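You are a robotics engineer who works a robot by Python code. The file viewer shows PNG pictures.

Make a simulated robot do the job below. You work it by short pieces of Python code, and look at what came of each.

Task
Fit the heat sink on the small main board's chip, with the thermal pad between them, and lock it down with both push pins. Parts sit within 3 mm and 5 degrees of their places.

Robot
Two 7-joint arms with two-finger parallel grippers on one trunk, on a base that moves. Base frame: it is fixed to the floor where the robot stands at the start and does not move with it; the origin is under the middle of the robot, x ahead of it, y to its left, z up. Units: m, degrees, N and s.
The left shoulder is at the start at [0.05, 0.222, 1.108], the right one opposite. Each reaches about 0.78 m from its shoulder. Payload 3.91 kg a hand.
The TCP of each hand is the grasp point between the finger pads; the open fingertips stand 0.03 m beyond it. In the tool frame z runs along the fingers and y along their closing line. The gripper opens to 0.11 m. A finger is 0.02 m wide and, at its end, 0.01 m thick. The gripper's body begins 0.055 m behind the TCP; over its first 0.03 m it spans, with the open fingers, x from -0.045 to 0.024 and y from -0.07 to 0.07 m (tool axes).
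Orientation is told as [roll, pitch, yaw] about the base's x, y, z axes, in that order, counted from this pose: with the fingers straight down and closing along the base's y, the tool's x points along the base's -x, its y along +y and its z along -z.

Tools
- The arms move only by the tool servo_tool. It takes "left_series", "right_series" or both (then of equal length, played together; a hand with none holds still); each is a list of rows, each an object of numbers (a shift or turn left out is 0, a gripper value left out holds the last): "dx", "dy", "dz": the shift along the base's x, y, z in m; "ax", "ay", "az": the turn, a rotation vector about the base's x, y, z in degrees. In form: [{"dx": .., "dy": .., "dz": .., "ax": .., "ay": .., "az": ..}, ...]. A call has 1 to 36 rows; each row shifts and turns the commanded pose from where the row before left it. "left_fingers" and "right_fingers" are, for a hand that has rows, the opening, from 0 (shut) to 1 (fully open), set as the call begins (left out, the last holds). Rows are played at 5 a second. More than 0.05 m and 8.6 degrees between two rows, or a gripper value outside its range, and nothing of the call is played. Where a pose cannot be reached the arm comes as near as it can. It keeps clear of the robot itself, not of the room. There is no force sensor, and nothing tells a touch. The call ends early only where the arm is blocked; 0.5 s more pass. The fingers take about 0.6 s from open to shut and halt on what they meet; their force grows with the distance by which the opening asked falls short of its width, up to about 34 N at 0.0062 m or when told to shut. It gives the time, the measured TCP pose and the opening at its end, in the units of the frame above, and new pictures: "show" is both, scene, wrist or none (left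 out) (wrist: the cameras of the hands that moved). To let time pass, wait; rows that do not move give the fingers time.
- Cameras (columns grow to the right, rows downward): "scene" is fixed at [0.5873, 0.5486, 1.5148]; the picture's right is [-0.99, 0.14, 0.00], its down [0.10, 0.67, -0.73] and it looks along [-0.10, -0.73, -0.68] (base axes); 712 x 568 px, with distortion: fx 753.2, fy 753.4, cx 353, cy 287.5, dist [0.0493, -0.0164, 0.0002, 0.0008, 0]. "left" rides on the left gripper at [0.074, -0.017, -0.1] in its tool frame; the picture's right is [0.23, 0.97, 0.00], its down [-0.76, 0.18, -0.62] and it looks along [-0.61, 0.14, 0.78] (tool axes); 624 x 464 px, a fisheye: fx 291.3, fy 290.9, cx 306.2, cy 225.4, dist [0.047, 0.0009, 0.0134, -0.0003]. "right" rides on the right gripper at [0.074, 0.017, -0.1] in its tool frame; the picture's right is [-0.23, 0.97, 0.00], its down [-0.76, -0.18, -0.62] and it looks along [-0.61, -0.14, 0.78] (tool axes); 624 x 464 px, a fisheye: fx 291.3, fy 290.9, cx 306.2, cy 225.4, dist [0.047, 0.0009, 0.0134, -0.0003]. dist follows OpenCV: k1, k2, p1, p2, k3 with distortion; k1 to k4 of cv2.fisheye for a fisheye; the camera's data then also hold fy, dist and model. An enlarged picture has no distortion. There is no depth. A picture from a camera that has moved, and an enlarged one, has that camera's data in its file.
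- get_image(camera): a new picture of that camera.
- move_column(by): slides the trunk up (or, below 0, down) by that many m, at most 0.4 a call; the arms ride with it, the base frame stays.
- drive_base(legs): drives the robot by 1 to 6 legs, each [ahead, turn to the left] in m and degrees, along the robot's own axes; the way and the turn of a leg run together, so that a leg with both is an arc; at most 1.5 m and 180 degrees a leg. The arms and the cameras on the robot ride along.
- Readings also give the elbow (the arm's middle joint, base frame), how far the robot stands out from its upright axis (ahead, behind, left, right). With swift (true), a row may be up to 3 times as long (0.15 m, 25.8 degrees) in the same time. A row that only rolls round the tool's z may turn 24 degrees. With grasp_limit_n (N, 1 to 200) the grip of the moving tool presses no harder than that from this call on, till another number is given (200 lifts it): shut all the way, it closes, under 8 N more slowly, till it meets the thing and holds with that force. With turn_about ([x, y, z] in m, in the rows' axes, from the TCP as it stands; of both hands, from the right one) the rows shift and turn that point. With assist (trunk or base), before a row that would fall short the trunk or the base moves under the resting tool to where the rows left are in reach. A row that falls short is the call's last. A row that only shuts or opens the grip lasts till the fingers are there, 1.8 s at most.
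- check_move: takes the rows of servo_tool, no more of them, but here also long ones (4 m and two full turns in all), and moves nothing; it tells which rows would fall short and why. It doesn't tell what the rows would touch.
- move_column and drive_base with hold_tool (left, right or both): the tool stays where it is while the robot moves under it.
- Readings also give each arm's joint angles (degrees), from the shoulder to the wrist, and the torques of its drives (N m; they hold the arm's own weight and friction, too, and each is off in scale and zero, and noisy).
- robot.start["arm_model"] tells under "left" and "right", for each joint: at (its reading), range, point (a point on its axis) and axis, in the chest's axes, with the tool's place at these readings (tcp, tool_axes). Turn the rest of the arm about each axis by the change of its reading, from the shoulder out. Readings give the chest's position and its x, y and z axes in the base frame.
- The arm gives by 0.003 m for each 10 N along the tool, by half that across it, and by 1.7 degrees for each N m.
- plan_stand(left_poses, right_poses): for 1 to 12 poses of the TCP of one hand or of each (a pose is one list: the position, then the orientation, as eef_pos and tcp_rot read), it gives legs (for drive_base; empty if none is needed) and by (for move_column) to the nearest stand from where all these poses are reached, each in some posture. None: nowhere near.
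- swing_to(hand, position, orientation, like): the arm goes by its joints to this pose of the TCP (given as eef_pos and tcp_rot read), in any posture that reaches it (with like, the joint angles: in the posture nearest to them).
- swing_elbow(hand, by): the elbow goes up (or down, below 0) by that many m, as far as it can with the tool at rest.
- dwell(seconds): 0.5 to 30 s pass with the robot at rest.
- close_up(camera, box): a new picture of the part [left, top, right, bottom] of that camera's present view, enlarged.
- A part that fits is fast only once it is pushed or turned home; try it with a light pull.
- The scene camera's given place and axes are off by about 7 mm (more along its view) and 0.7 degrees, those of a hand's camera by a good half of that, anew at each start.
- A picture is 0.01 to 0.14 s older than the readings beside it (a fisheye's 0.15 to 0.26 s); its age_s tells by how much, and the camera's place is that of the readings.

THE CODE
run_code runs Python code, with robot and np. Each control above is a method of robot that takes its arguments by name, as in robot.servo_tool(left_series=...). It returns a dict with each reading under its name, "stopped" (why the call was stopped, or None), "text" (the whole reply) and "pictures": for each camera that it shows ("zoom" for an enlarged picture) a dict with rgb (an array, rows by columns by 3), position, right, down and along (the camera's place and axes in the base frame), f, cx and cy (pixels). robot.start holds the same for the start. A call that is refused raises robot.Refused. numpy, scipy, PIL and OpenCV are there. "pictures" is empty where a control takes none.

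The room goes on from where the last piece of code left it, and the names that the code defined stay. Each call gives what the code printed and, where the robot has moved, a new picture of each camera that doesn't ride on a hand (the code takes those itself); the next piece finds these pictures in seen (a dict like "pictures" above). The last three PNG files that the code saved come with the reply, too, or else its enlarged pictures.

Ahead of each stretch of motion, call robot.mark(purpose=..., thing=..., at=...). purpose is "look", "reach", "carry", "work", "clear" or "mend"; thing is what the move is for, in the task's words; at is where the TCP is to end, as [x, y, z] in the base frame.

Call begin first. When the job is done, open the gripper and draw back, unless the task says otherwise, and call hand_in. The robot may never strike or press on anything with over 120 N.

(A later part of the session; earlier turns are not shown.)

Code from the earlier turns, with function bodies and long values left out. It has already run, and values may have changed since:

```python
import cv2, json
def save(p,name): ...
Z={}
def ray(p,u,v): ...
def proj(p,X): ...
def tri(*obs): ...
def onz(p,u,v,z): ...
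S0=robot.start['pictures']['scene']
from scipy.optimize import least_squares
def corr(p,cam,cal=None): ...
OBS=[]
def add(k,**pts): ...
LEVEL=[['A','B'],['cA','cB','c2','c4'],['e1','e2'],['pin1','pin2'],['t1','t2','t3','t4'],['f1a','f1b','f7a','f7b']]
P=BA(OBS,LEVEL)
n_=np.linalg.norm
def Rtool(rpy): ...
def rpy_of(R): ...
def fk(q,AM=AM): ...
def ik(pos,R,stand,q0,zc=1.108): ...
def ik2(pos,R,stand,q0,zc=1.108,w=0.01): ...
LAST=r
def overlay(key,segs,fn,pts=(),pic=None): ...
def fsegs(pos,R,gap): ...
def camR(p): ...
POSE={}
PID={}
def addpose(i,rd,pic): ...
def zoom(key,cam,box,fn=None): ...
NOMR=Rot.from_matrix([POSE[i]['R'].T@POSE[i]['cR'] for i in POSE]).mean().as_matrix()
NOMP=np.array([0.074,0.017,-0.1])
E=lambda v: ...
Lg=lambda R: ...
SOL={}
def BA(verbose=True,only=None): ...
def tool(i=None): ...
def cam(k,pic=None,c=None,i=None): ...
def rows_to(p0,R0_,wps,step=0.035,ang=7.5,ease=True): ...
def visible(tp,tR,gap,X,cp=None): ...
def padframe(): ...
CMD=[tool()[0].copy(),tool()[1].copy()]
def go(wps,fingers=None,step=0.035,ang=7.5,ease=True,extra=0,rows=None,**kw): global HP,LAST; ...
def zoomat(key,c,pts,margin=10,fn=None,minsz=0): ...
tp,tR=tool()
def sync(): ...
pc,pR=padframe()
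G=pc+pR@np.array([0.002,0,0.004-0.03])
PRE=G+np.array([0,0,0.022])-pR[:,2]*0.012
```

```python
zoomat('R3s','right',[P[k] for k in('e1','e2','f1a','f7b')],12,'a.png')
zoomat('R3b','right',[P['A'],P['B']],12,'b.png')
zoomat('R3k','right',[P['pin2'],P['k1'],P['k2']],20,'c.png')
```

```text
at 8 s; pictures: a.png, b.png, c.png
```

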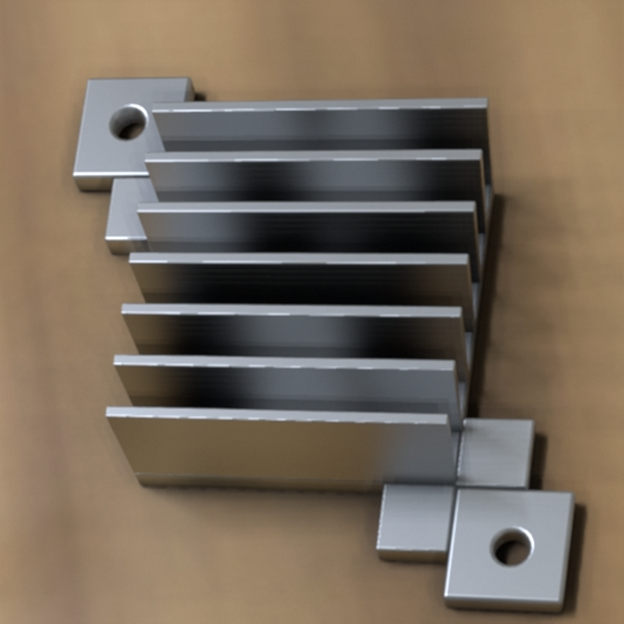

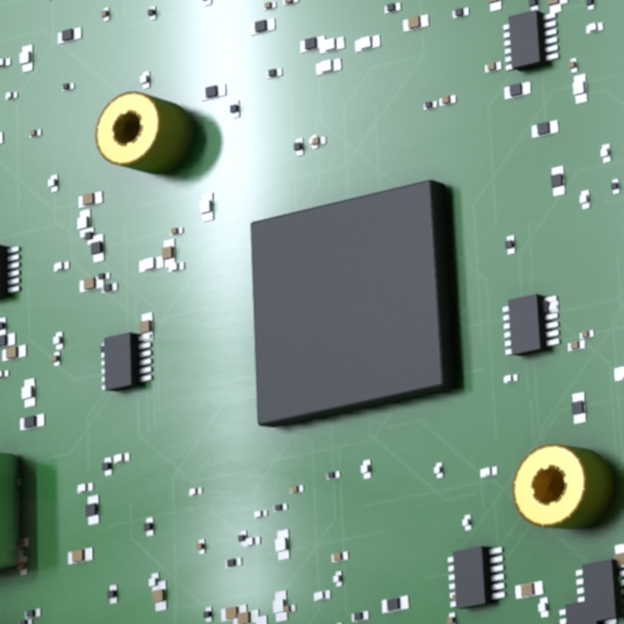

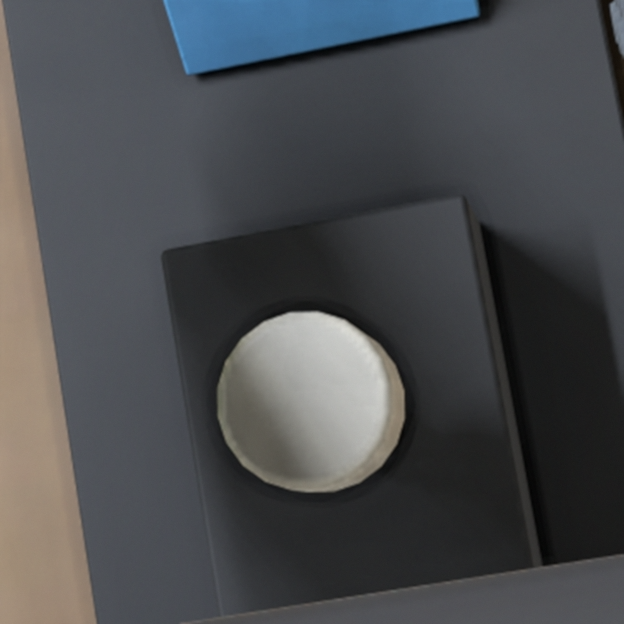

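```python
add('R3p',p4=(241,337),p1=(438,294),p2=(473,461),p3=(289,497),t2=(139,222),t1=(487,141),e1=(527,52),Fmp=(92,349),Fmm=(149,496),Fpp=(528,255))
add('S3p',Fpp=(228,238),Fpm=(273,236),Fmp=(426,310))
add('R3s',e1=(512,546.5),e2=(128.5,122),f7b=(107,411.5),f7a=(447,418),f1b=(153,106),f1a=(487,102))
add('R3b',A=(127,128),B=(549,485.5),cA=(251,223),c4=(432,180),cB=(443,386),c2=(258,425))
add('R3k',pin2=(304,398),k1=(162,251),k2=(463,197))
BA()
sync()
pc,pR=padframe();print(pc,rpy_of(pR))
print('pad sides',[n_(P[a]-P[b])*1000 for a,b in [('p1','p2'),('p2','p3'),('p3','p4'),('p4','p1')]])
# pad thickness
for t in (0.002,0.0025): print(t,proj(cam('pad'),P['p4']+pR[:,2]*t),proj(cam('pad'),P['p1']+pR[:,2]*t),proj(cam('R3p'),P['p4']+pR[:,2]*t))
for k in('k1','k2','pin1','pin2','t1','t2'): print(k,pR.T@(P[k]-pc)*1000)
G=pc+pR@np.array([0.002,0,0.004-0.03])
overlay('S3p',fsegs(G,pR,0.025)+fsegs(*tool(),0.0465),'a.png',pic=cam('S3p'))
overlay('R3p',fsegs(G,pR,0.025)+fsegs(*tool(),0.0465),'b.png',pic=cam('R3p'))
```

```text
scene [ 3.1903 -7.9465 -3.5161] [-0.8512  0.4063 -0.5133]
left [-1.2405  0.741  -2.2371] [ 0.0091 -0.2093  0.1672]
right [ 0.801   0.6036 -2.8413] [ 0.2466 -0.2061 -0.1507]
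fing [-0.1918  0.6126  0.2674]
pose 0 [ 0.5691 -0.2502  0.3144] [ 0.0178  0.0202 -0.0771]
pose 1 [-0.2231 -1.2312  0.1756] [-0.0134 -0.059  -0.0054]
pose 2 [-0.684  -0.3192  0.6031] [0.0419 0.0153 0.2673]
pose 3 [-1.113  -0.4108  0.4549] [ 0.0192 -0.0177 -0.0338]
A [0.5385 0.1287 0.8433] [0.41 0.44 0.65]
B [0.5585 0.0494 0.8433] [0.39 0.39 0.64]
c2 [0.5303 0.0845 0.8409] [0.39 0.41 0.65]
c4 [0.5667 0.0937 0.8408] [0.4  0.41 0.65]
cA [0.5438 0.1073 0.8409] [0.4  0.42 0.64]
cB [0.5531 0.0709 0.8409] [0.39 0.4  0.65]
e1 [0.7193 0.0207 0.8224] [0.51 0.42 0.67]
e2 [0.7233 0.1024 0.8224] [0.53 0.46 0.67]
f1a [0.7502 0.0598 0.8354] [0.55 0.45 0.64]
f1b [0.7223 0.0906 0.8355] [0.52 0.45 0.65]
f7a [0.7203 0.0326 0.8354] [0.51 0.43 0.65]
f7b [0.6922 0.0634 0.8354] [0.48 0.42 0.65]
k1 [ 0.6452 -0.0176  0.8372] [0.44 0.4  0.67]
k2 [ 0.6653 -0.0297  0.8371] [0.46 0.4  0.67]
k3 [ 0.6072 -0.081   0.8372] [0.46 0.5  0.68]
p1 [ 0.6853 -0.0027  0.8417] [0.47 0.41 0.66]
p2 [ 0.6766 -0.0172  0.8239] [0.47 0.41 0.69]
p3 [ 0.6554 -0.0044  0.8241] [0.45 0.4  0.68]
p4 [0.6642 0.01   0.8418] [0.45 0.41 0.66]
pin1 [ 0.6246 -0.075   0.8577] [0.45 0.44 0.66]
pin2 [ 0.6477 -0.0362  0.8577] [0.44 0.4  0.65]
t1 [0.7072 0.0152 0.8217] [0.51 0.43 0.68]
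t2 [0.6646 0.0405 0.8217] [0.46 0.42 0.68]
t3 [ 0.5961 -0.0745  0.8217] [0.46 0.46 0.68]
t4 [ 0.6381 -0.1001  0.8218] [0.53 0.5  0.68]
rms 1.091105989678628
('S2f', 'Fmp', 577, 172) [ 5.0546 -1.4552]
('S2f', 'Fpp', 268, 507) [ 5.2849 -3.55  ]
sync [-1.4228 -1.0385 -2.2727] [-0.0806  0.043  -0.2573]
[ 0.6704 -0.0036  0.8329] [   0.       46.4211 -121.0124]
pad sides [np.float64(24.591304254099498), np.float64(24.757673059117845), np.float64(24.497275121878538), np.float64(24.559722045605174)]
0.002 [[379.0131 272.1629]] [[154.5374 190.2099]] [[241.1341 326.998 ]]
0.0025 [[377.4641 277.2523]] [[152.9997 195.2581]] [[241.3229 325.0956]]
k1 [-14.0847 -14.3279 -21.0683]
k2 [-14.1755   9.0701 -21.0649]
pin1 [-40.4787  -2.4863 -78.5829]
pin2 [ -9.3205  -2.6421 -45.8706]
t1 [16.1167 21.8792 33.0691]
t2 [ 15.9452 -27.6421  32.9047]
at 8 s; pictures: a.png, b.png
```

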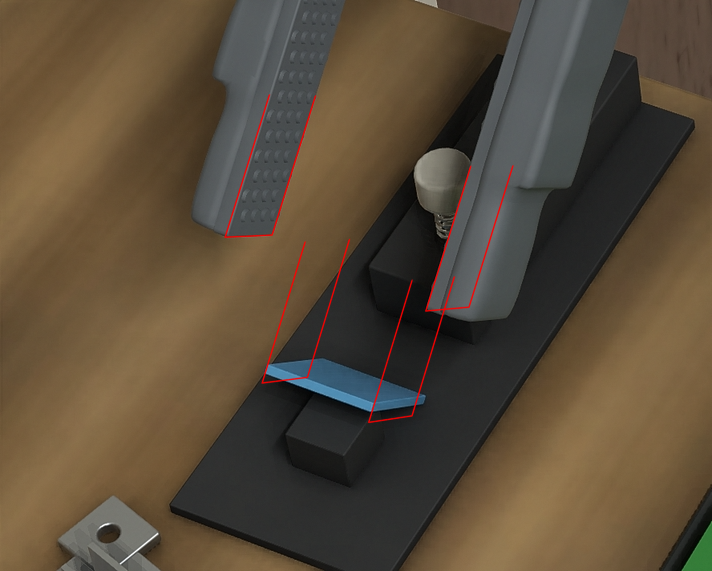

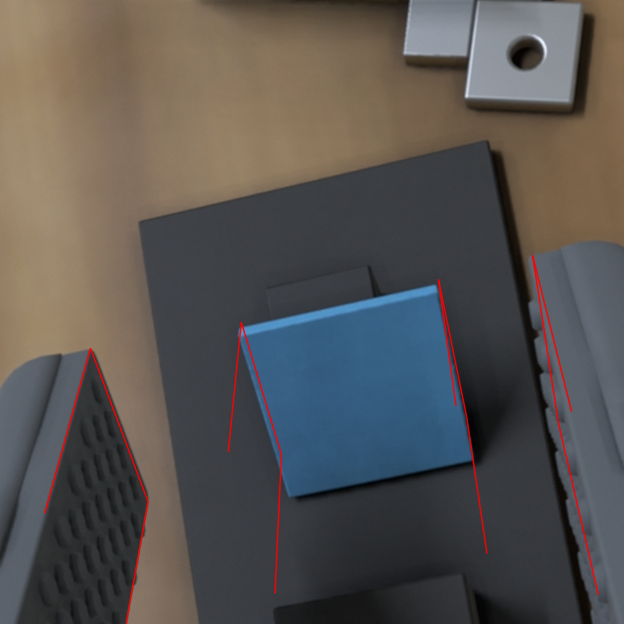

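```python
G=pc+pR@np.array([0.002,0,0.0037-0.03])
r=go([(G,pR)],step=0.012)
zoomat('R4p','right',[P[k] for k in('p1','p2','p3','p4','t1','t2')],25,'a.png')
zoomat('S4p','scene',[P[k] for k in('p1','p2','p3','p4')],22,'b.png')
```

```text
rows 4 stopped None t 9.1 pose id 4
 cmd [ 0.6613 -0.0187  0.8524] [  -0.     46.42 -121.01] 
 read [0.6608, -0.0191, 0.8534] [0.0, 46.5, -121.4] gap 0.045
 q [87.3, 84.5, -112.0, 112.1, -106.1, 20.9, 7.7] tau [6.23, 0.2, 5.95, -0.23, 0.01, -0.68, -0.15] chest [0.0914, 0.026, 1.1077]
at 9 s; pictures: scene, a.png, b.png
```

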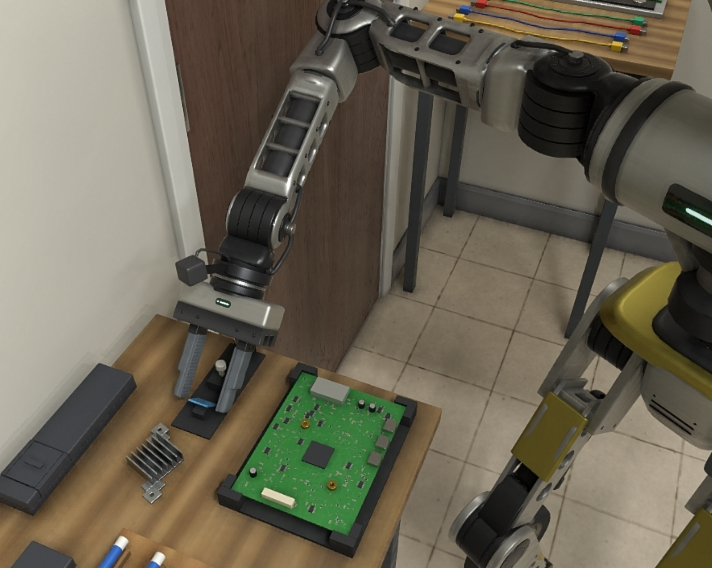

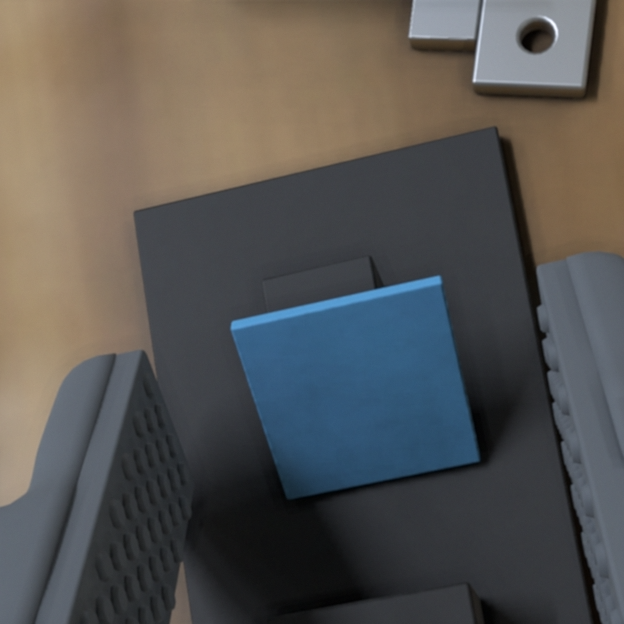

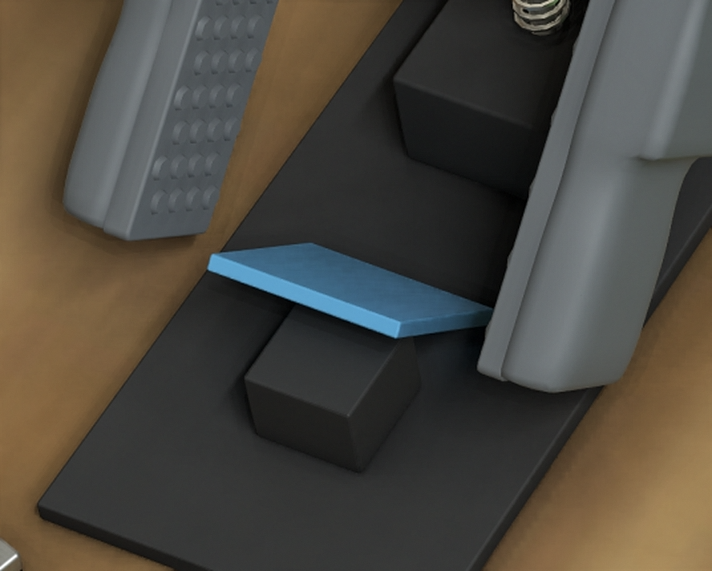

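```python
add('R4p',p4=(233,331),p1=(441,283),p2=(480,461),p3=(287,499),t2=(134,212),t1=(496,127),e1=(537.5,34),Fmp=(143,350),Fmm=(194,501),Fpp=(536,265))
add('S4p',Fpp=(128,242),Fpm=(208,233),Fmp=(475,373))
BA(only=['p1','p2','p3','p4']);sync()
pc,pR=padframe();tp,tR=tool()
for k in('p1','p2','p3','p4'): print(k,tR.T@(P[k]-tp)*1000)
```

```text
scene [ 3.1006 -7.594  -3.8471] [-0.8125  0.4025 -0.4953]
left [-1.1203  0.9948 -2.4433] [-0.0041 -0.2252  0.173 ]
right [ 0.617   0.6455 -3.2926] [ 0.233  -0.2055 -0.1399]
fing [-0.1297  0.7332  0.1618]
pose 1 [-0.0812 -1.2232  0.1454] [-0.0155 -0.0688 -0.0045]
pose 2 [-0.4386 -0.4499  0.4541] [0.0441 0.0105 0.2687]
pose 3 [-0.803  -0.2677  0.3271] [ 0.0313 -0.0313 -0.03  ]
pose 4 [-0.4015 -1.0303  0.1801] [-0.014   0.048   0.0185]
p1 [ 0.6855 -0.0026  0.8421] [0.38 0.38 0.53]
p2 [ 0.6768 -0.0171  0.8244] [0.38 0.38 0.56]
p3 [ 0.6557 -0.0045  0.8245] [0.36 0.37 0.55]
p4 [0.6645 0.0098 0.842 ] [0.36 0.37 0.53]
rms 1.6294344013507758
('R3p', 'Fpp', 528, 255) [3.6316 0.3288]
('R4p', 'Fmm', 194, 501) [  0.2565 -17.5245]
('S2f', 'Fmp', 577, 172) [ 5.2353 -1.1546]
('S2f', 'Fpp', 268, 507) [ 4.9998 -2.7715]
('S3p', 'Fpp', 228, 238) [-3.5228  1.8092]
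('S4p', 'Fpm', 208, 233) [ 4.0062 -2.0811]
('S4p', 'Fmp', 475, 373) [ 7.5769 -1.575 ]
sync [-0.8886 -1.4016  1.1376] [ 0.0533  0.0071 -0.3691]
p1 [11.0028 12.2886 28.1635]
p2 [-13.5191  12.502   28.1689]
p3 [-13.5848 -12.1606  27.9753]
p4 [ 10.698  -12.1212  28.0564]
at 9 s; pictures: none, as the robot has not moved
```

```python
OBS[:]=[o for o in OBS if not(o[0]=='R4p' and o[1]=='Fmm')]
r=go([(CMD[0]+tR[:,2]*0.0015,CMD[1])])
r=go(None,rows=[dict(dx=0.0)],fingers=0.0,grasp_limit_n=7)
zoomat('R6p','right',[P[k] for k in('p1','p2','p3','p4')],22,'a.png')
zoomat('S6p','scene',[P[k] for k in('p1','p2','p3','p4')],22,'b.png')
```

```text
rows 1 stopped None t 9.6 pose id 5
 cmd [ 0.661  -0.0192  0.8525] [  -0.05   46.46 -121.42] 
 read [0.6616, -0.0182, 0.8514] [0.0, 46.5, -121.3] gap 0.045
 q [87.2, 84.2, -112.0, 111.7, -106.1, 20.8, 7.8] tau [6.07, -0.03, 5.98, -0.41, 0.13, -0.73, -0.23] chest [0.0913, 0.026, 1.1077]
rows 1 stopped None t 11.4 pose id 6
 cmd [ 0.661  -0.0192  0.8525] [  -0.05   46.46 -121.42] 
 read [0.6615, -0.0182, 0.8513] [0.0, 46.5, -121.4] gap 0.0248
 q [87.2, 84.2, -112.0, 111.7, -106.1, 20.8, 7.7] tau [6.4, 0.2, 6.06, -0.11, 0.09, -0.63, -0.17] chest [0.0913, 0.0259, 1.1077]
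at 11 s; pictures: scene, a.png, b.png
```

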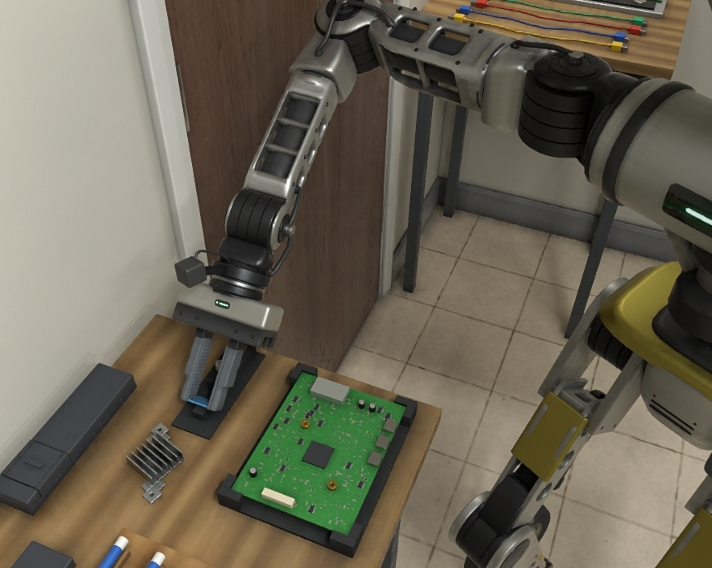

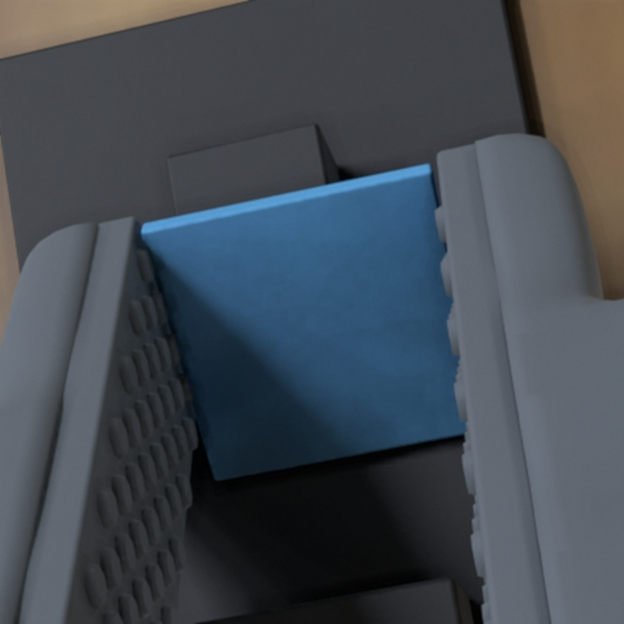

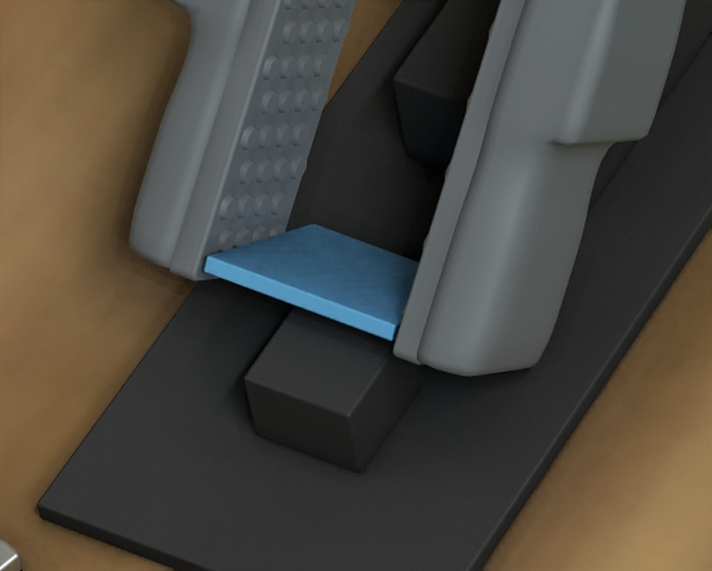

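```python
def fitrigid(model,obs,p0,R0_,prior=None):
    """model: name->xyz; obs: (camera pic,name,u,v)"""
    def res(x):
        R=E(x[3:])@R0_;r=[]
        for c,n,u,v in obs: r+=list(proj(c,p0+x[:3]+R@model[n])[0]-[u,v])
        if prior is not None: r+=list(x/np.array(prior))
        return np.array(r)
    s=least_squares(res,np.zeros(6),x_scale=0.001);print('fit res',np.round(s.fun,1))
    return p0+s.x[:3],E(s.x[3:])@R0_
add('R6p',Fmp=(134,216),Fpp=(436,151))
add('S6p',Fpp=(193,281),Fmp=(392,354))
Z['R6t']=zoomat('R6t','right',[P[k] for k in('t1','t2','e1','k1','k2')],10,'a.png')
h=0.01235;PADM=dict(q1=np.array([h,h,0]),q2=np.array([-h,h,0]),q3=np.array([-h,-h,0]),q4=np.array([h,-h,0]))
```

```text
at 11 s; pictures: a.png
```

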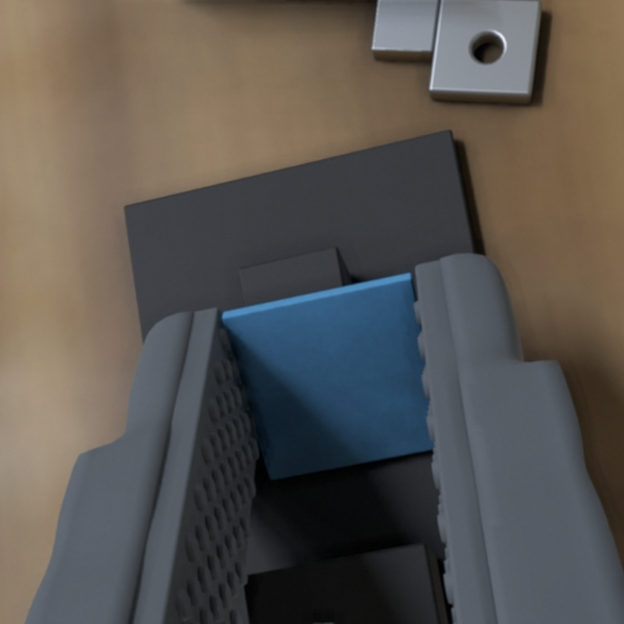

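```python
add('R6t',t2=(124,207),t1=(451,130),e1=(488.5,47),k2=(425,543))
BA(only=['A','B','cA','cB','c2','c4']);sync()
tp,tR=tool()
qp,qR=fitrigid(PADM,[(cam('S6p'),'q1',205,257),(cam('S6p'),'q2',315,225),(cam('S6p'),'q4',394,324),(cam('R6p'),'q1',431,171),(cam('R6p'),'q4',143,236),(cam('R6p'),'q3',216,481)],pc,pR)
PADt=tR.T@(qp-tp);PADR=tR.T@qR;print(PADt*1000,np.degrees(Lg(PADR)))
CH=np.mean([P[k] for k in('cA','cB','c2','c4')],0);d=P['c4']-P['cA']+P['cB']-P['c2'];chy=np.degrees(np.arctan2(d[1],d[0]));print(CH,chy,(P['A']+P['B'])/2)
```

```text
scene [ 3.1705 -7.447  -3.3163] [-0.8212  0.406  -0.4969]
left [-1.117   0.8569 -2.1634] [ 0.0054 -0.2215  0.1768]
right [ 0.6612  0.156  -2.6811] [ 0.2503 -0.2059 -0.1259]
fing [-0.1786  0.6932  0.1098]
pose 3 [-0.9861 -0.0645  0.1511] [ 0.0295 -0.0264 -0.0378]
pose 4 [-0.5872 -0.8256  0.0174] [-0.0126  0.0492  0.0088]
pose 5 [-0.4443 -1.2937  0.5831] [ 0.0102 -0.0025  0.0038]
pose 6 [ 0.2696 -1.3753  0.4511] [ 0.0025 -0.0078  0.0482]
A [0.5385 0.1288 0.8434] [0.34 0.38 0.5 ]
B [0.5586 0.0495 0.8435] [0.31 0.35 0.5 ]
c2 [0.5304 0.0845 0.8411] [0.32 0.37 0.5 ]
c4 [0.5668 0.0938 0.841 ] [0.32 0.36 0.5 ]
cA [0.5439 0.1074 0.841 ] [0.33 0.37 0.49]
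cB [0.5531 0.071  0.841 ] [0.32 0.36 0.5 ]
rms 1.2763584953896001
('S2f', 'Fmp', 577, 172) [ 5.2727 -1.1957]
('S2f', 'Fpp', 268, 507) [ 5.076  -2.8881]
('S4p', 'Fpm', 208, 233) [ 3.9982 -2.0557]
('S4p', 'Fmp', 475, 373) [ 7.4883 -1.6573]
sync [ 0.8054 -0.3737 -0.7957] [ 0.0165 -0.0558  0.0298]
fit res [ 3.1  0.4 -0.9  0.2  2.2 -0.6  1.8 -0.  -0.1 -2.9  0.8  0.7]
[-2.5912  0.0396 25.5591] [ 1.1608 -6.1223  0.1439]
[0.5485 0.0892 0.841 ] -30.73377697261278 [0.5485 0.0892 0.8434]
at 11 s; pictures: none, as the robot has not moved
```

```python
RP=Rtool([0,0,chy-90]);T=CH-RP@np.array([PADt[0],PADt[1],0.03])
robot.mark(purpose='carry',thing='thermal pad',at=[float(v) for v in T])
wps=[(CMD[0]+[-0.004,-0.004,0.028],CMD[1]),(np.array([0.60,0.04,0.912]),Rtool([0,20,chy-90])),(np.array([T[0]+0.004,T[1]-0.003,0.897]),Rtool([0,2,chy-90])),(T+[0,0,0.010],RP)]
rows=rows_to(CMD[0],CMD[1],wps,0.022,6);print(robot.check_move(right_series=rows)['text'])
r=go(None,rows=rows)
zoomat('R7p','right',[P[k] for k in('A','B','c2','c4')],15,'a.png')
zoomat('S7p','scene',[P[k] for k in('A','B','c2','c4')],15,'b.png')
```

```text
every row is in reach
rows 11 stopped None t 14.0 pose id 7
 cmd [0.5498 0.0914 0.881 ] [   0.     -0.   -120.73] 
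 read [0.549, 0.0939, 0.8821] [-0.4, -0.2, -120.6] gap 0.0248
 q [102.0, 44.8, -111.8, 107.3, -85.2, 74.8, 32.8] tau [11.19, -0.39, 5.73, -1.25, 0.02, 0.0, -0.2] chest [0.0897, 0.0263, 1.106]
at 14 s; pictures: scene, a.png, b.png
```

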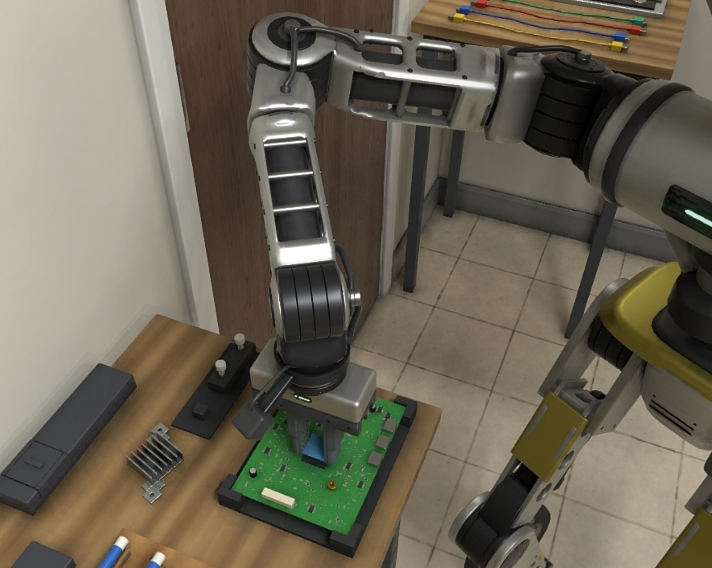

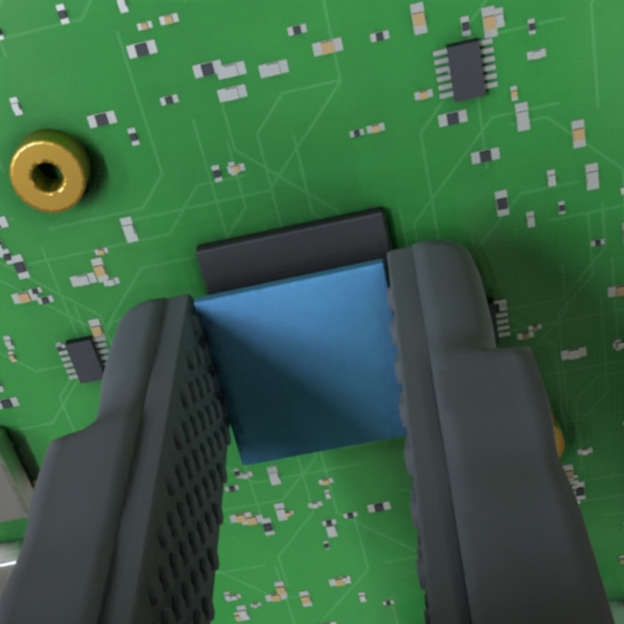

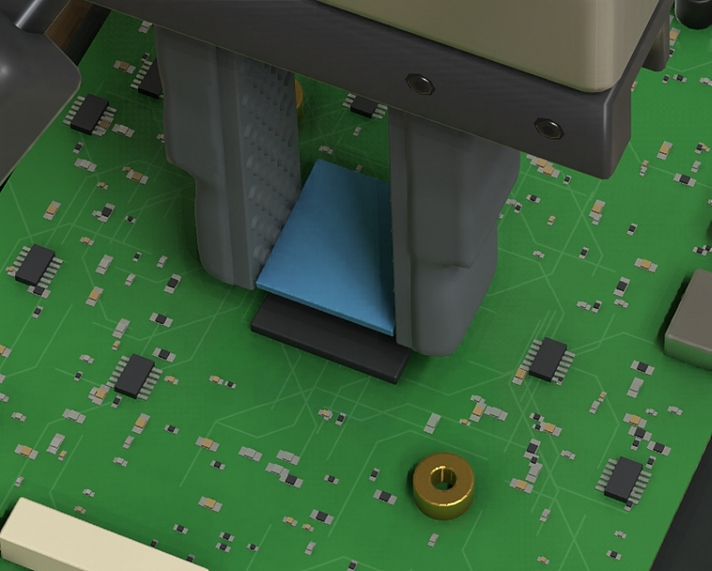

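```python
from scipy.ndimage import map_coordinates
def gray(p):
    a=np.asarray(p['rgb']).astype(np.float32);return (a[...,0]+a[...,2])/2
def rect(c,X,half,res=0.0001,img=None):
    n=int(round(half/res));g=np.arange(-n,n+1)*res;xx,yy=np.meshgrid(g,g)
    q=proj(c,np.stack([X[0]+xx.ravel(),X[1]+yy.ravel(),np.full(xx.size,X[2])],1)).astype(np.float32)
    im=gray(c) if img is None else img
    return cv2.remap(im,q[:,0].reshape(xx.shape),q[:,1].reshape(xx.shape),cv2.INTER_CUBIC,borderValue=-1000)
def match(cr,cn,X,half=0.0032,srch=0.003,res=0.0001):
    t=rect(cr,X,half,res);s=rect(cn,X,half+srch,res)
    if t.min()<-100: return None
    s=np.where(s<-100,0,s).astype(np.float32)
    t=cv2.GaussianBlur(t,(0,0),2);s=cv2.GaussianBlur(s,(0,0),2)
    m=cv2.matchTemplate(s,t,cv2.TM_CCOEFF_NORMED);j,i=np.unravel_index(m.argmax(),m.shape)
    if not(0<i<m.shape[1]-1 and 0<j<m.shape[0]-1): return None
    di=0.5*(m[j,i-1]-m[j,i+1])/(m[j,i-1]-2*m[j,i]+m[j,i+1]);dj=0.5*(m[j-1,i]-m[j+1,i])/(m[j-1,i]-2*m[j,i]+m[j+1,i])
    c0=(m.shape[0]-1)/2
    return proj(cn,X+[(i+di-c0)*res,(j+dj-c0)*res,0])[0],m[j,i]
# candidates from the overhead picture R1b
c1=cam('R1b');g1=cv2.GaussianBlur(gray(c1),(0,0),3)
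cs=cv2.goodFeaturesToTrack(g1,120,0.03,28,blockSize=15)[:,0]
LM={};zb=0.8395
for n,(u,v) in enumerate(cs):
    X=onz(c1,u,v,zb)
    if min(n_(X-P['A']),n_(X-P['B']))<0.012 or n_(X-CH)<0.022: continue
    ob=[]
    for k in('R1b','R2b','Sb','R3b','Lb','Rb'):
        m=match(c1,cam(k),X,srch=0.0015)
        if m and m[1]>0.85: ob.append((k,*m[0]))
    if len(ob)>=4:
        Y,e=tri(*[(cam(k),a,b) for k,a,b in ob])
        if max(e)<0.3: LM['m%d'%n]=(Y,ob,max(e))
print(len(LM));print(np.array([[*v[0],len(v[1]),v[2]] for v in LM.values()]))
```

```text
61
[[0.5305 0.1143 0.8396 5.     0.2091]
 [0.5057 0.1147 0.8394 5.     0.221 ]
 [0.5014 0.1255 0.8394 4.     0.2166]
 [0.5252 0.1288 0.8395 4.     0.2029]
 [0.5034 0.0925 0.8393 6.     0.2797]
 [0.4977 0.0907 0.8394 6.     0.2713]
 [0.5625 0.1205 0.8396 5.     0.1628]
 [0.53   0.0356 0.8394 4.     0.1619]
 [0.4988 0.1185 0.8395 4.     0.1892]
 [0.5035 0.1095 0.8394 4.     0.2064]
 [0.539  0.0411 0.8394 4.     0.1583]
 [0.5782 0.0528 0.8397 4.     0.2747]
 [0.5023 0.052  0.8395 4.     0.2491]
 [0.6028 0.1123 0.8395 4.     0.1506]
 [0.5168 0.0455 0.8394 4.     0.1658]
 [0.5182 0.1202 0.8395 4.     0.1713]
 [0.5402 0.1174 0.8395 5.     0.2309]
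 [0.5088 0.0491 0.8393 4.     0.206 ]
 [0.5472 0.0425 0.8394 5.     0.1898]
 [0.571  0.1161 0.8395 6.     0.1462]
 [0.5703 0.0575 0.8396 5.     0.2366]
 [0.5234 0.1225 0.8395 4.     0.1796]
 [0.5056 0.1208 0.8395 4.     0.2052]
 [0.5928 0.1045 0.8395 5.     0.2235]
 [0.5237 0.0619 0.8396 5.     0.2886]
 [0.5577 0.1311 0.8395 5.     0.1761]
 [0.512  0.069  0.8395 5.     0.2629]
 [0.5872 0.0889 0.8395 6.     0.2572]
 [0.5229 0.135  0.8395 4.     0.2171]
 [0.5407 0.0349 0.8394 4.     0.1606]
 [0.5891 0.0757 0.8395 5.     0.2687]
 [0.5506 0.0591 0.8395 6.     0.264 ]
 [0.5886 0.0659 0.8397 4.     0.2314]
 [0.5918 0.0813 0.8395 5.     0.252 ]
 [0.5783 0.0818 0.8395 6.     0.2157]
 [0.517  0.0851 0.8396 5.     0.2423]
 [0.5286 0.0639 0.8395 5.     0.2989]
 [0.5563 0.1114 0.8395 5.     0.1692]
 [0.5808 0.0972 0.8395 5.     0.1912]
 [0.5746 0.1269 0.8395 5.     0.1334]
 [0.5779 0.1133 0.8396 5.     0.1456]
 [0.5598 0.1473 0.8396 4.     0.1603]
 [0.5819 0.0613 0.8396 4.     0.2006]
 [0.5808 0.0904 0.8395 6.     0.2404]
 [0.5893 0.1139 0.8396 5.     0.1737]
 [0.5113 0.096  0.8396 5.     0.2287]
 [0.5122 0.1164 0.8394 4.     0.2177]
 [0.5856 0.1078 0.8395 5.     0.2082]
 [0.5943 0.0957 0.8396 5.     0.1414]
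 [0.5104 0.1268 0.8397 4.     0.2242]
 [0.5597 0.0666 0.8396 5.     0.1953]
 [0.5144 0.1056 0.8397 5.     0.1833]
 [0.5224 0.0765 0.8396 5.     0.2467]
 [0.5139 0.0788 0.8395 5.     0.28  ]
 [0.5958 0.1211 0.8396 4.     0.1369]
 [0.5285 0.0756 0.8396 5.     0.2771]
 [0.5642 0.1304 0.8396 5.     0.126 ]
 [0.6013 0.0827 0.8397 4.     0.1678]
 [0.5738 0.1024 0.8396 5.     0.2046]
 [0.5005 0.0823 0.8395 5.     0.2623]
 [0.5093 0.086  0.8395 5.     0.2456]]
at 14 s; pictures: none, as the robot has not moved
```

```python
def locate(key,i=None,srch=0.004,quiet=False,extra=()):
    i=PID[key] if i is None else i;q=POSE[i];nm=SOL['nom']
    for it in range(2):
        c=cam(key);tp,tR=tool(i);ob=[]
        for n,(X,o,_) in LM.items():
            uv=proj(c,X)[0]
            if not(15<uv[0]<609 and 15<uv[1]<609) or not visible(tp,tR,q['gap'],X): continue
            k,a,b=([x for x in o if x[0]=='R2b'] or [x for x in o if x[0]=='R1b'] or o)[0]
            cr=cam(k);m=match(cr,c,onz(cr,a,b,X[2]),srch=srch if it==0 else 0.001)
            if m and m[1]>0.85: ob.append((n,X,m[0]))
        XX=np.array([o[1] for o in ob]+[P[e[0]] for e in extra]);UV=np.array([o[2] for o in ob]+[e[1:] for e in extra])
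        def res(x):
            SOL[('pose',i)]=x;tp,tR=tool(i)
            return np.r_[(proj(cam(key),XX)-UV).ravel()/1.0,x[:3]/0.0008,x[3:]/0.0015,(tp+tR@(NOMP+nm[:3])-q['cp'])/0.0008,Lg(tR@NOMR@E(nm[3:])@q['cR'].T)/0.0015]
        s=least_squares(res,SOL.get(('pose',i),np.zeros(6)).copy(),x_scale=0.001,loss='soft_l1');res(s.x)
    if not quiet: print('locate',len(ob),'marks, median err px',np.median(np.abs(s.fun[:2*len(XX)])).round(2),'d',s.x[:3]*1000,np.degrees(s.x[3:]),'tool',tool(i)[0],rpy_of(tool(i)[1]).round(2))
    return ob
zoomat('R7w','right',[CH+[a,b,0] for a in(-.05,.05) for b in(-.05,.06)],5)
ob=locate('R7w')
# add a spread of landmarks to the big fit
sel=[]
for n,X,uv in ob:
    if all(n_(X-LM[m][0])>0.017 for m in sel): sel.append(n)
for n in sel:
    for k,a,b in LM[n][1]: OBS.append((k,n,a,b))
    uv=[o[2] for o in ob if o[0]==n][0];OBS.append(('R7w',n,*uv));P[n]=LM[n][0]
add('R7p',A=(46,177),cA=(196,251),c4=(382,212),Fmp=(191,296),Fpp=(387,251))
add('S7p',Fpp=(252,289))
print(len(sel));BA(only=['A','B','cA','cB','c2','c4','e1','e2','pin1','pin2'])
for n,(X,o,e) in list(LM.items()):
    Y,e=tri(*[(cam(k),a,b) for k,a,b in o]);LM[n]=(Y,o,max(e))
print('map err',np.median([v[2] for v in LM.values()]))
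locate('R7w');sync();tp,tR=tool()
qp,qR=fitrigid(PADM,[(cam('S7p'),'q1',257,284),(cam('S7p'),'q2',317,160),(cam('S7p'),'q4',393,328),(cam('R7p'),'q1',383,262),(cam('R7p'),'q4',195,302),(cam('R7p'),'q3',243,465)],tp+tR@PADt,tR@PADR)
PADt=tR.T@(qp-tp);PADR=tR.T@qR;print(PADt*1000,np.degrees(Lg(PADR)))
CH=np.mean([P[k] for k in('cA','cB','c2','c4')],0);print('pad-chip',(qp-CH)*1000,rpy_of(qR),chy-90)
```

```text
locate 42 marks, median err px 0.13 d [ 2.1478 -1.896   1.8545] [ 0.0067 -0.0004 -0.0419] tool [0.5511 0.092  0.884 ] [  -0.4    -0.19 -120.64]
10
scene [ 3.2907 -7.4523 -4.2658] [-0.8338  0.4189 -0.506 ]
left [-0.1057  0.186  -2.3043] [-0.0481 -0.266   0.1915]
right [ 0.6699  0.0808 -2.8823] [ 0.2377 -0.1758 -0.1015]
fing [-0.1791  0.7191  0.163 ]
pose 4 [-0.7569 -0.561  -0.1474] [-0.0146  0.048   0.0091]
pose 5 [-0.4165 -1.2942  0.5937] [ 0.0054 -0.0064  0.0014]
pose 6 [ 0.1127 -1.1078  0.2799] [-0.0022 -0.0073  0.0496]
pose 7 [ 1.5752 -1.5775  0.7563] [-0.0017  0.0168 -0.017 ]
A [0.5383 0.1292 0.8432] [0.31 0.34 0.47]
B [0.5584 0.0499 0.8432] [0.29 0.32 0.47]
c2 [0.5301 0.0849 0.8408] [0.3  0.33 0.47]
c4 [0.5665 0.0942 0.8408] [0.3  0.32 0.47]
cA [0.5437 0.1078 0.8408] [0.31 0.33 0.47]
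cB [0.5529 0.0714 0.8408] [0.3  0.32 0.47]
e1 [0.7192 0.021  0.8223] [0.35 0.34 0.47]
e2 [0.7233 0.1028 0.8223] [0.37 0.37 0.47]
pin1 [ 0.6244 -0.0747  0.8576] [0.34 0.38 0.49]
pin2 [ 0.6476 -0.0359  0.8577] [0.32 0.33 0.49]
rms 1.1746910600241254
('R7p', 'Fmp', 191, 296) [-0.1345 -3.777 ]
('S2f', 'Fmp', 577, 172) [ 5.1856 -0.9829]
('S2f', 'Fpp', 268, 507) [ 5.3541 -2.9172]
('S3p', 'Fmp', 426, 310) [-0.8856  3.5572]
('S4p', 'Fpm', 208, 233) [ 4.092  -2.3288]
('S4p', 'Fmp', 475, 373) [ 7.7757 -1.8277]
('S7p', 'Fpp', 252, 289) [-4.2846 -5.0324]
map err 0.10931254378753065
locate 42 marks, median err px 0.13 d [ 1.8726 -1.4802  1.6552] [ 0.0116 -0.0022 -0.0429] tool [0.5509 0.0924 0.8838] [  -0.4    -0.19 -120.64]
sync [1.0426 0.9898 2.7392] [0.0437 0.4439 0.0903]
fit res [ 0.8 -1.7  1.9 -2.8 -0.8 -2.2 -3.2 -3.4  1.5 -0.1  0.3 -2. ]
[-4.0425 -0.4705 29.3586] [ 4.6443 -8.0138  0.3274]
pad-chip [-0.1381 -0.3668 13.6285] [  -5.06     -8.207  -120.5878] -120.73377697261279
at 14 s; pictures: 068_zoom.png
```

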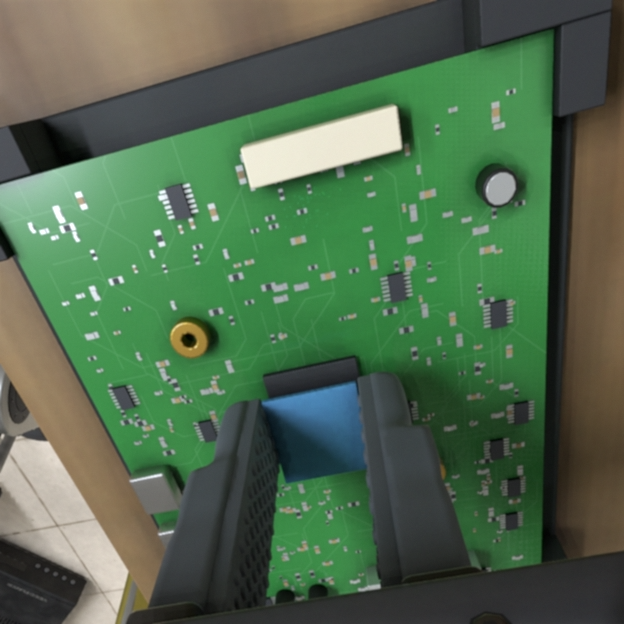

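```python
def toolray(k,u,v):
    tp,tR=tool(PID[k]);o,d=ray(cam(k),u,v);return tR.T@(o-tp),tR.T@d
def aty(k,u,v,y):
    o,d=toolray(k,u,v);return o+d*(y-o[1])/d[1]
def atz(k,u,v,z):
    o,d=toolray(k,u,v);return o+d*(z-o[2])/d[2]
for n,a,b in(('q1',(431,171),(383,262)),('q4',(143,236),(195,302)),('q3',(216,481),(243,465)),('Fmp',(134,216),(191,296)),('Fpp',(436,151),(387,251))):
    print(n,atz('R6p',*a,0.026)*1000,atz('R7p',*b,0.026)*1000)
zoomat('R7q','right',[qp+qR@v for v in PADM.values()],14,'a.png')
zoomat('S7q','scene',[qp+qR@v for v in PADM.values()],16,'b.png')
tp,tR=tool();overlay('S7q',fsegs(tp,tR,0.0262),'c.png',pic=cam('S7q'),pts=[P['cA'],P['c4']])
```

```text
q1 [10.268 12.365 26.   ] [10.5014 12.4176 26.    ]
q4 [  9.8275 -12.1786  26.    ] [ 10.4015 -12.0378  26.    ]
q3 [-16.1387 -12.8239  26.    ] [-16.0079 -12.7593  26.    ]
Fmp [ 11.7821 -12.3772  26.    ] [ 11.3379 -12.2914  26.    ]
Fpp [11.915  13.0845 26.    ] [11.8551 13.1755 26.    ]
at 14 s; pictures: a.png, b.png, c.png
```

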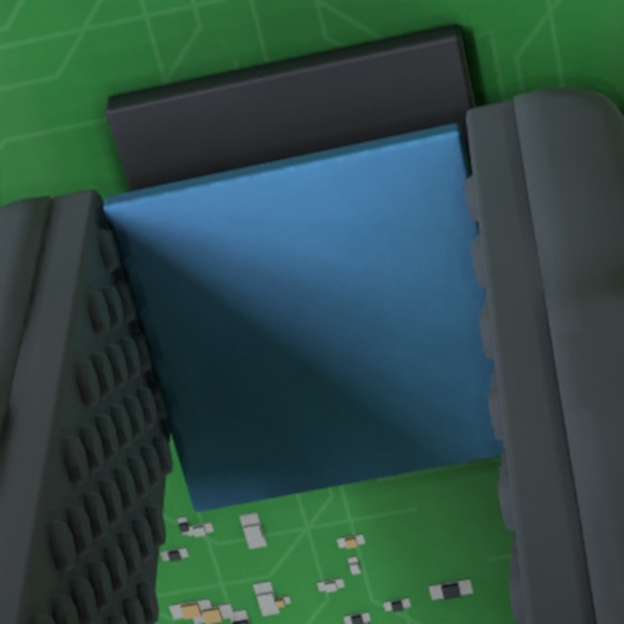

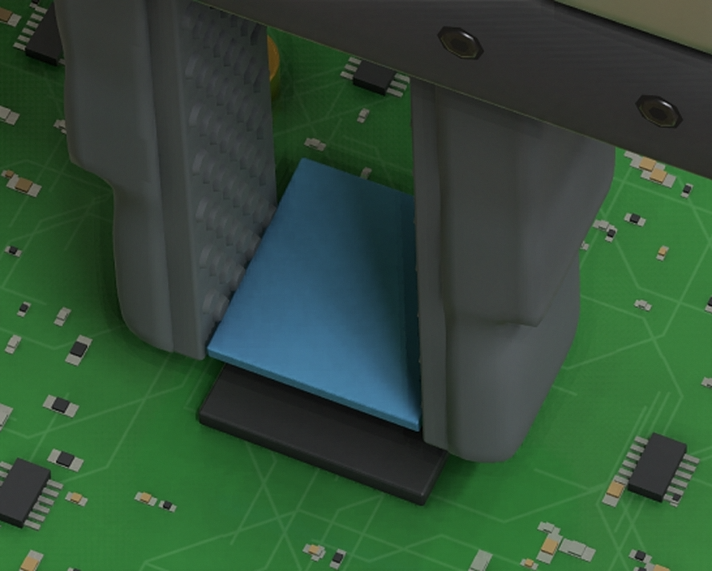

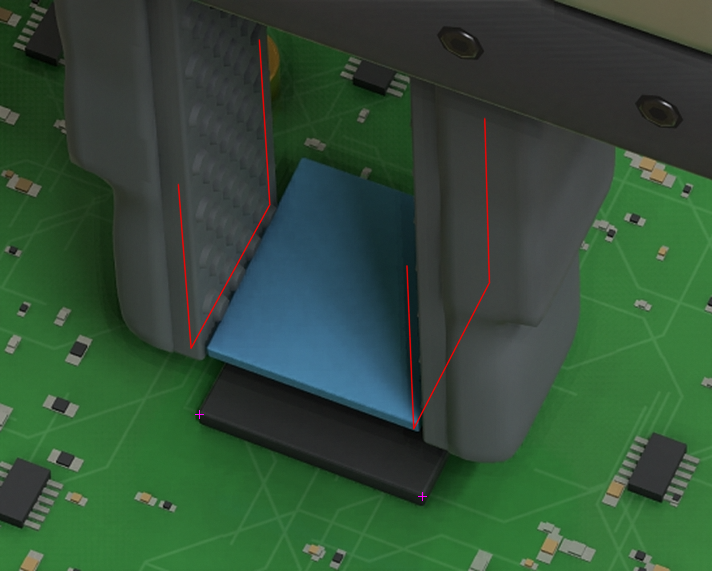

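```python
def uvz(X): 
    a=np.radians(chy);d=X-CH;return np.array([d[0]*np.cos(a)+d[1]*np.sin(a),-d[0]*np.sin(a)+d[1]*np.cos(a),d[2]])*1000
p=robot.get_image(camera='right')['pictures']['right'];print(p['position'],HP['position'],Z['R7p']['position'],Z['R7w']['position'],Z['R7q']['position'])
old=SOL[('pose',7)].copy()
locate('R7p');locate('R7w')
zoomat('R7x','right',[CH+[a,b,0] for a in(-.05,.05) for b in(-.05,.06)],5);locate('R7x')
for z in(0.852,0.854,0.856):
    print(z,'tip+',uvz(onz(cam('R7q'),467,109,z)),uvz(onz(cam('S7q'),205,359,z)),'tip-',uvz(onz(cam('R7q'),101,189,z)),uvz(onz(cam('S7q'),424,441,z)))
    print('   q1',uvz(onz(cam('R7q'),458,132,z)),uvz(onz(cam('S7q'),209,349,z)),'q4',uvz(onz(cam('R7q'),104,210,z)),uvz(onz(cam('S7q'),418,423,z)))
print('chip',uvz(onz(cam('R7q'),108,107,CH[2])),uvz(onz(cam('S7q'),425,498,CH[2])),uvz(onz(cam('R7q'),459,34,CH[2])),uvz(onz(cam('S7q'),198,416,CH[2])))
```

```text
[0.6027 0.1476 0.9832] [0.6027 0.1476 0.9832] [0.6027 0.1476 0.9832] [0.6027 0.1476 0.9832] [0.6027 0.1476 0.9832]
locate 24 marks, median err px 0.21 d [ 1.8049 -1.4302  1.5964] [ 0.0344 -0.0275 -0.0617] tool [0.5508 0.0925 0.8837] [  -0.39   -0.16 -120.66]
locate 42 marks, median err px 0.13 d [ 1.8722 -1.48    1.6548] [ 0.0117 -0.0023 -0.0433] tool [0.5509 0.0924 0.8838] [  -0.4    -0.19 -120.64]
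locate 42 marks, median err px 0.13 d [ 1.8718 -1.4703  1.6782] [ 0.0105 -0.0044 -0.0441] tool [0.5509 0.0924 0.8838] [  -0.4    -0.19 -120.64]
0.852 tip+ [13.5386 12.7297 11.2143] [12.1041 13.3966 11.2143] tip- [-12.8197  12.3648  11.2143] [-13.7694  13.5471  11.2143]
   q1 [12.6173 11.1588 11.2143] [12.2526 12.0833 11.2143] q4 [-13.0862  10.7127  11.2143] [-12.2617  11.7547  11.2143]
0.854 tip+ [13.6233 13.7164 13.2143] [11.462  14.5827 13.2143] tip- [-12.3452  13.3569  13.2143] [-14.3344  14.7328  13.2143]
   q1 [12.7156 12.1687 13.2143] [11.6101 13.2733 13.2143] q4 [-12.6078  11.7293  13.2143] [-12.8312  12.9457  13.2143]
0.856 tip+ [13.708  14.7032 15.2143] [10.8199 15.7688 15.2143] tip- [-11.8707  14.3491  15.2143] [-14.8994  15.9184  15.2143]
   q1 [12.8139 13.1787 15.2143] [10.9675 14.4633 15.2143] q4 [-12.1293  12.7459  15.2143] [-13.4007  14.1367  15.2143]
chip [-13.0258  13.2518   0.    ] [-13.6317  13.3794   0.    ] [13.5676 13.174   0.    ] [13.273  13.6262  0.    ]
at 14 s; pictures: 072_zoom.png
```

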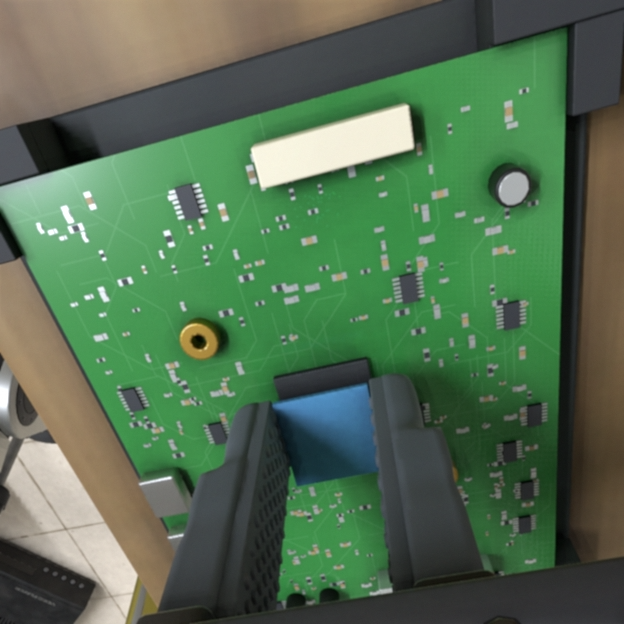

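```python
print([(k,Z[k]['age_s']) for k in('R7p','R7w','R7q','R7x','S7p','S7q')])
def rest(t=0.5):
    global LAST,HP
    r=robot.dwell(seconds=t);LAST=r;HP=robot.get_image(camera='right')['pictures']['right'];addpose(max(POSE)+1,r,HP)
    print('t',r['t'],'pose id',max(POSE),'read',r['right_eef_pos'],r['right_tcp_rot'],'gap',r['right_finger_gap'],'cam',HP['position'],'chest',r['chest position'])
rest()
def wide(key,fn=None): zoomat(key,'right',[CH+[a,b,0] for a in(-.05,.05) for b in(-.05,.06)],5,fn);return locate(key)
wide('R8w')
zoomat('S8q','scene',[qp+qR@v for v in PADM.values()],16,'b.png')
tp,tR=tool();overlay('S8q',fsegs(tp,tR,0.0262),'c.png',pic=cam('S8q'),pts=[P['cA'],P['c4']])
```

```text
[('R7p', 0.193), ('R7w', 0.193), ('R7q', 0.193), ('R7x', 0.193), ('S7p', 0.049), ('S7q', 0.049)]
t 14.5 pose id 8 read [0.5492, 0.0937, 0.8825] [-0.4, 0.0, -120.6] gap 0.0248 cam [0.6028 0.1472 0.9837] chest [0.0897, 0.0262, 1.106]
locate 43 marks, median err px 0.11 d [ 0.8039 -1.2058 -0.661 ] [-0.0149  0.0164 -0.0148] tool [0.55   0.0925 0.8818] [  -0.41   -0.02 -120.61]
at 15 s; pictures: scene, b.png, c.png
```

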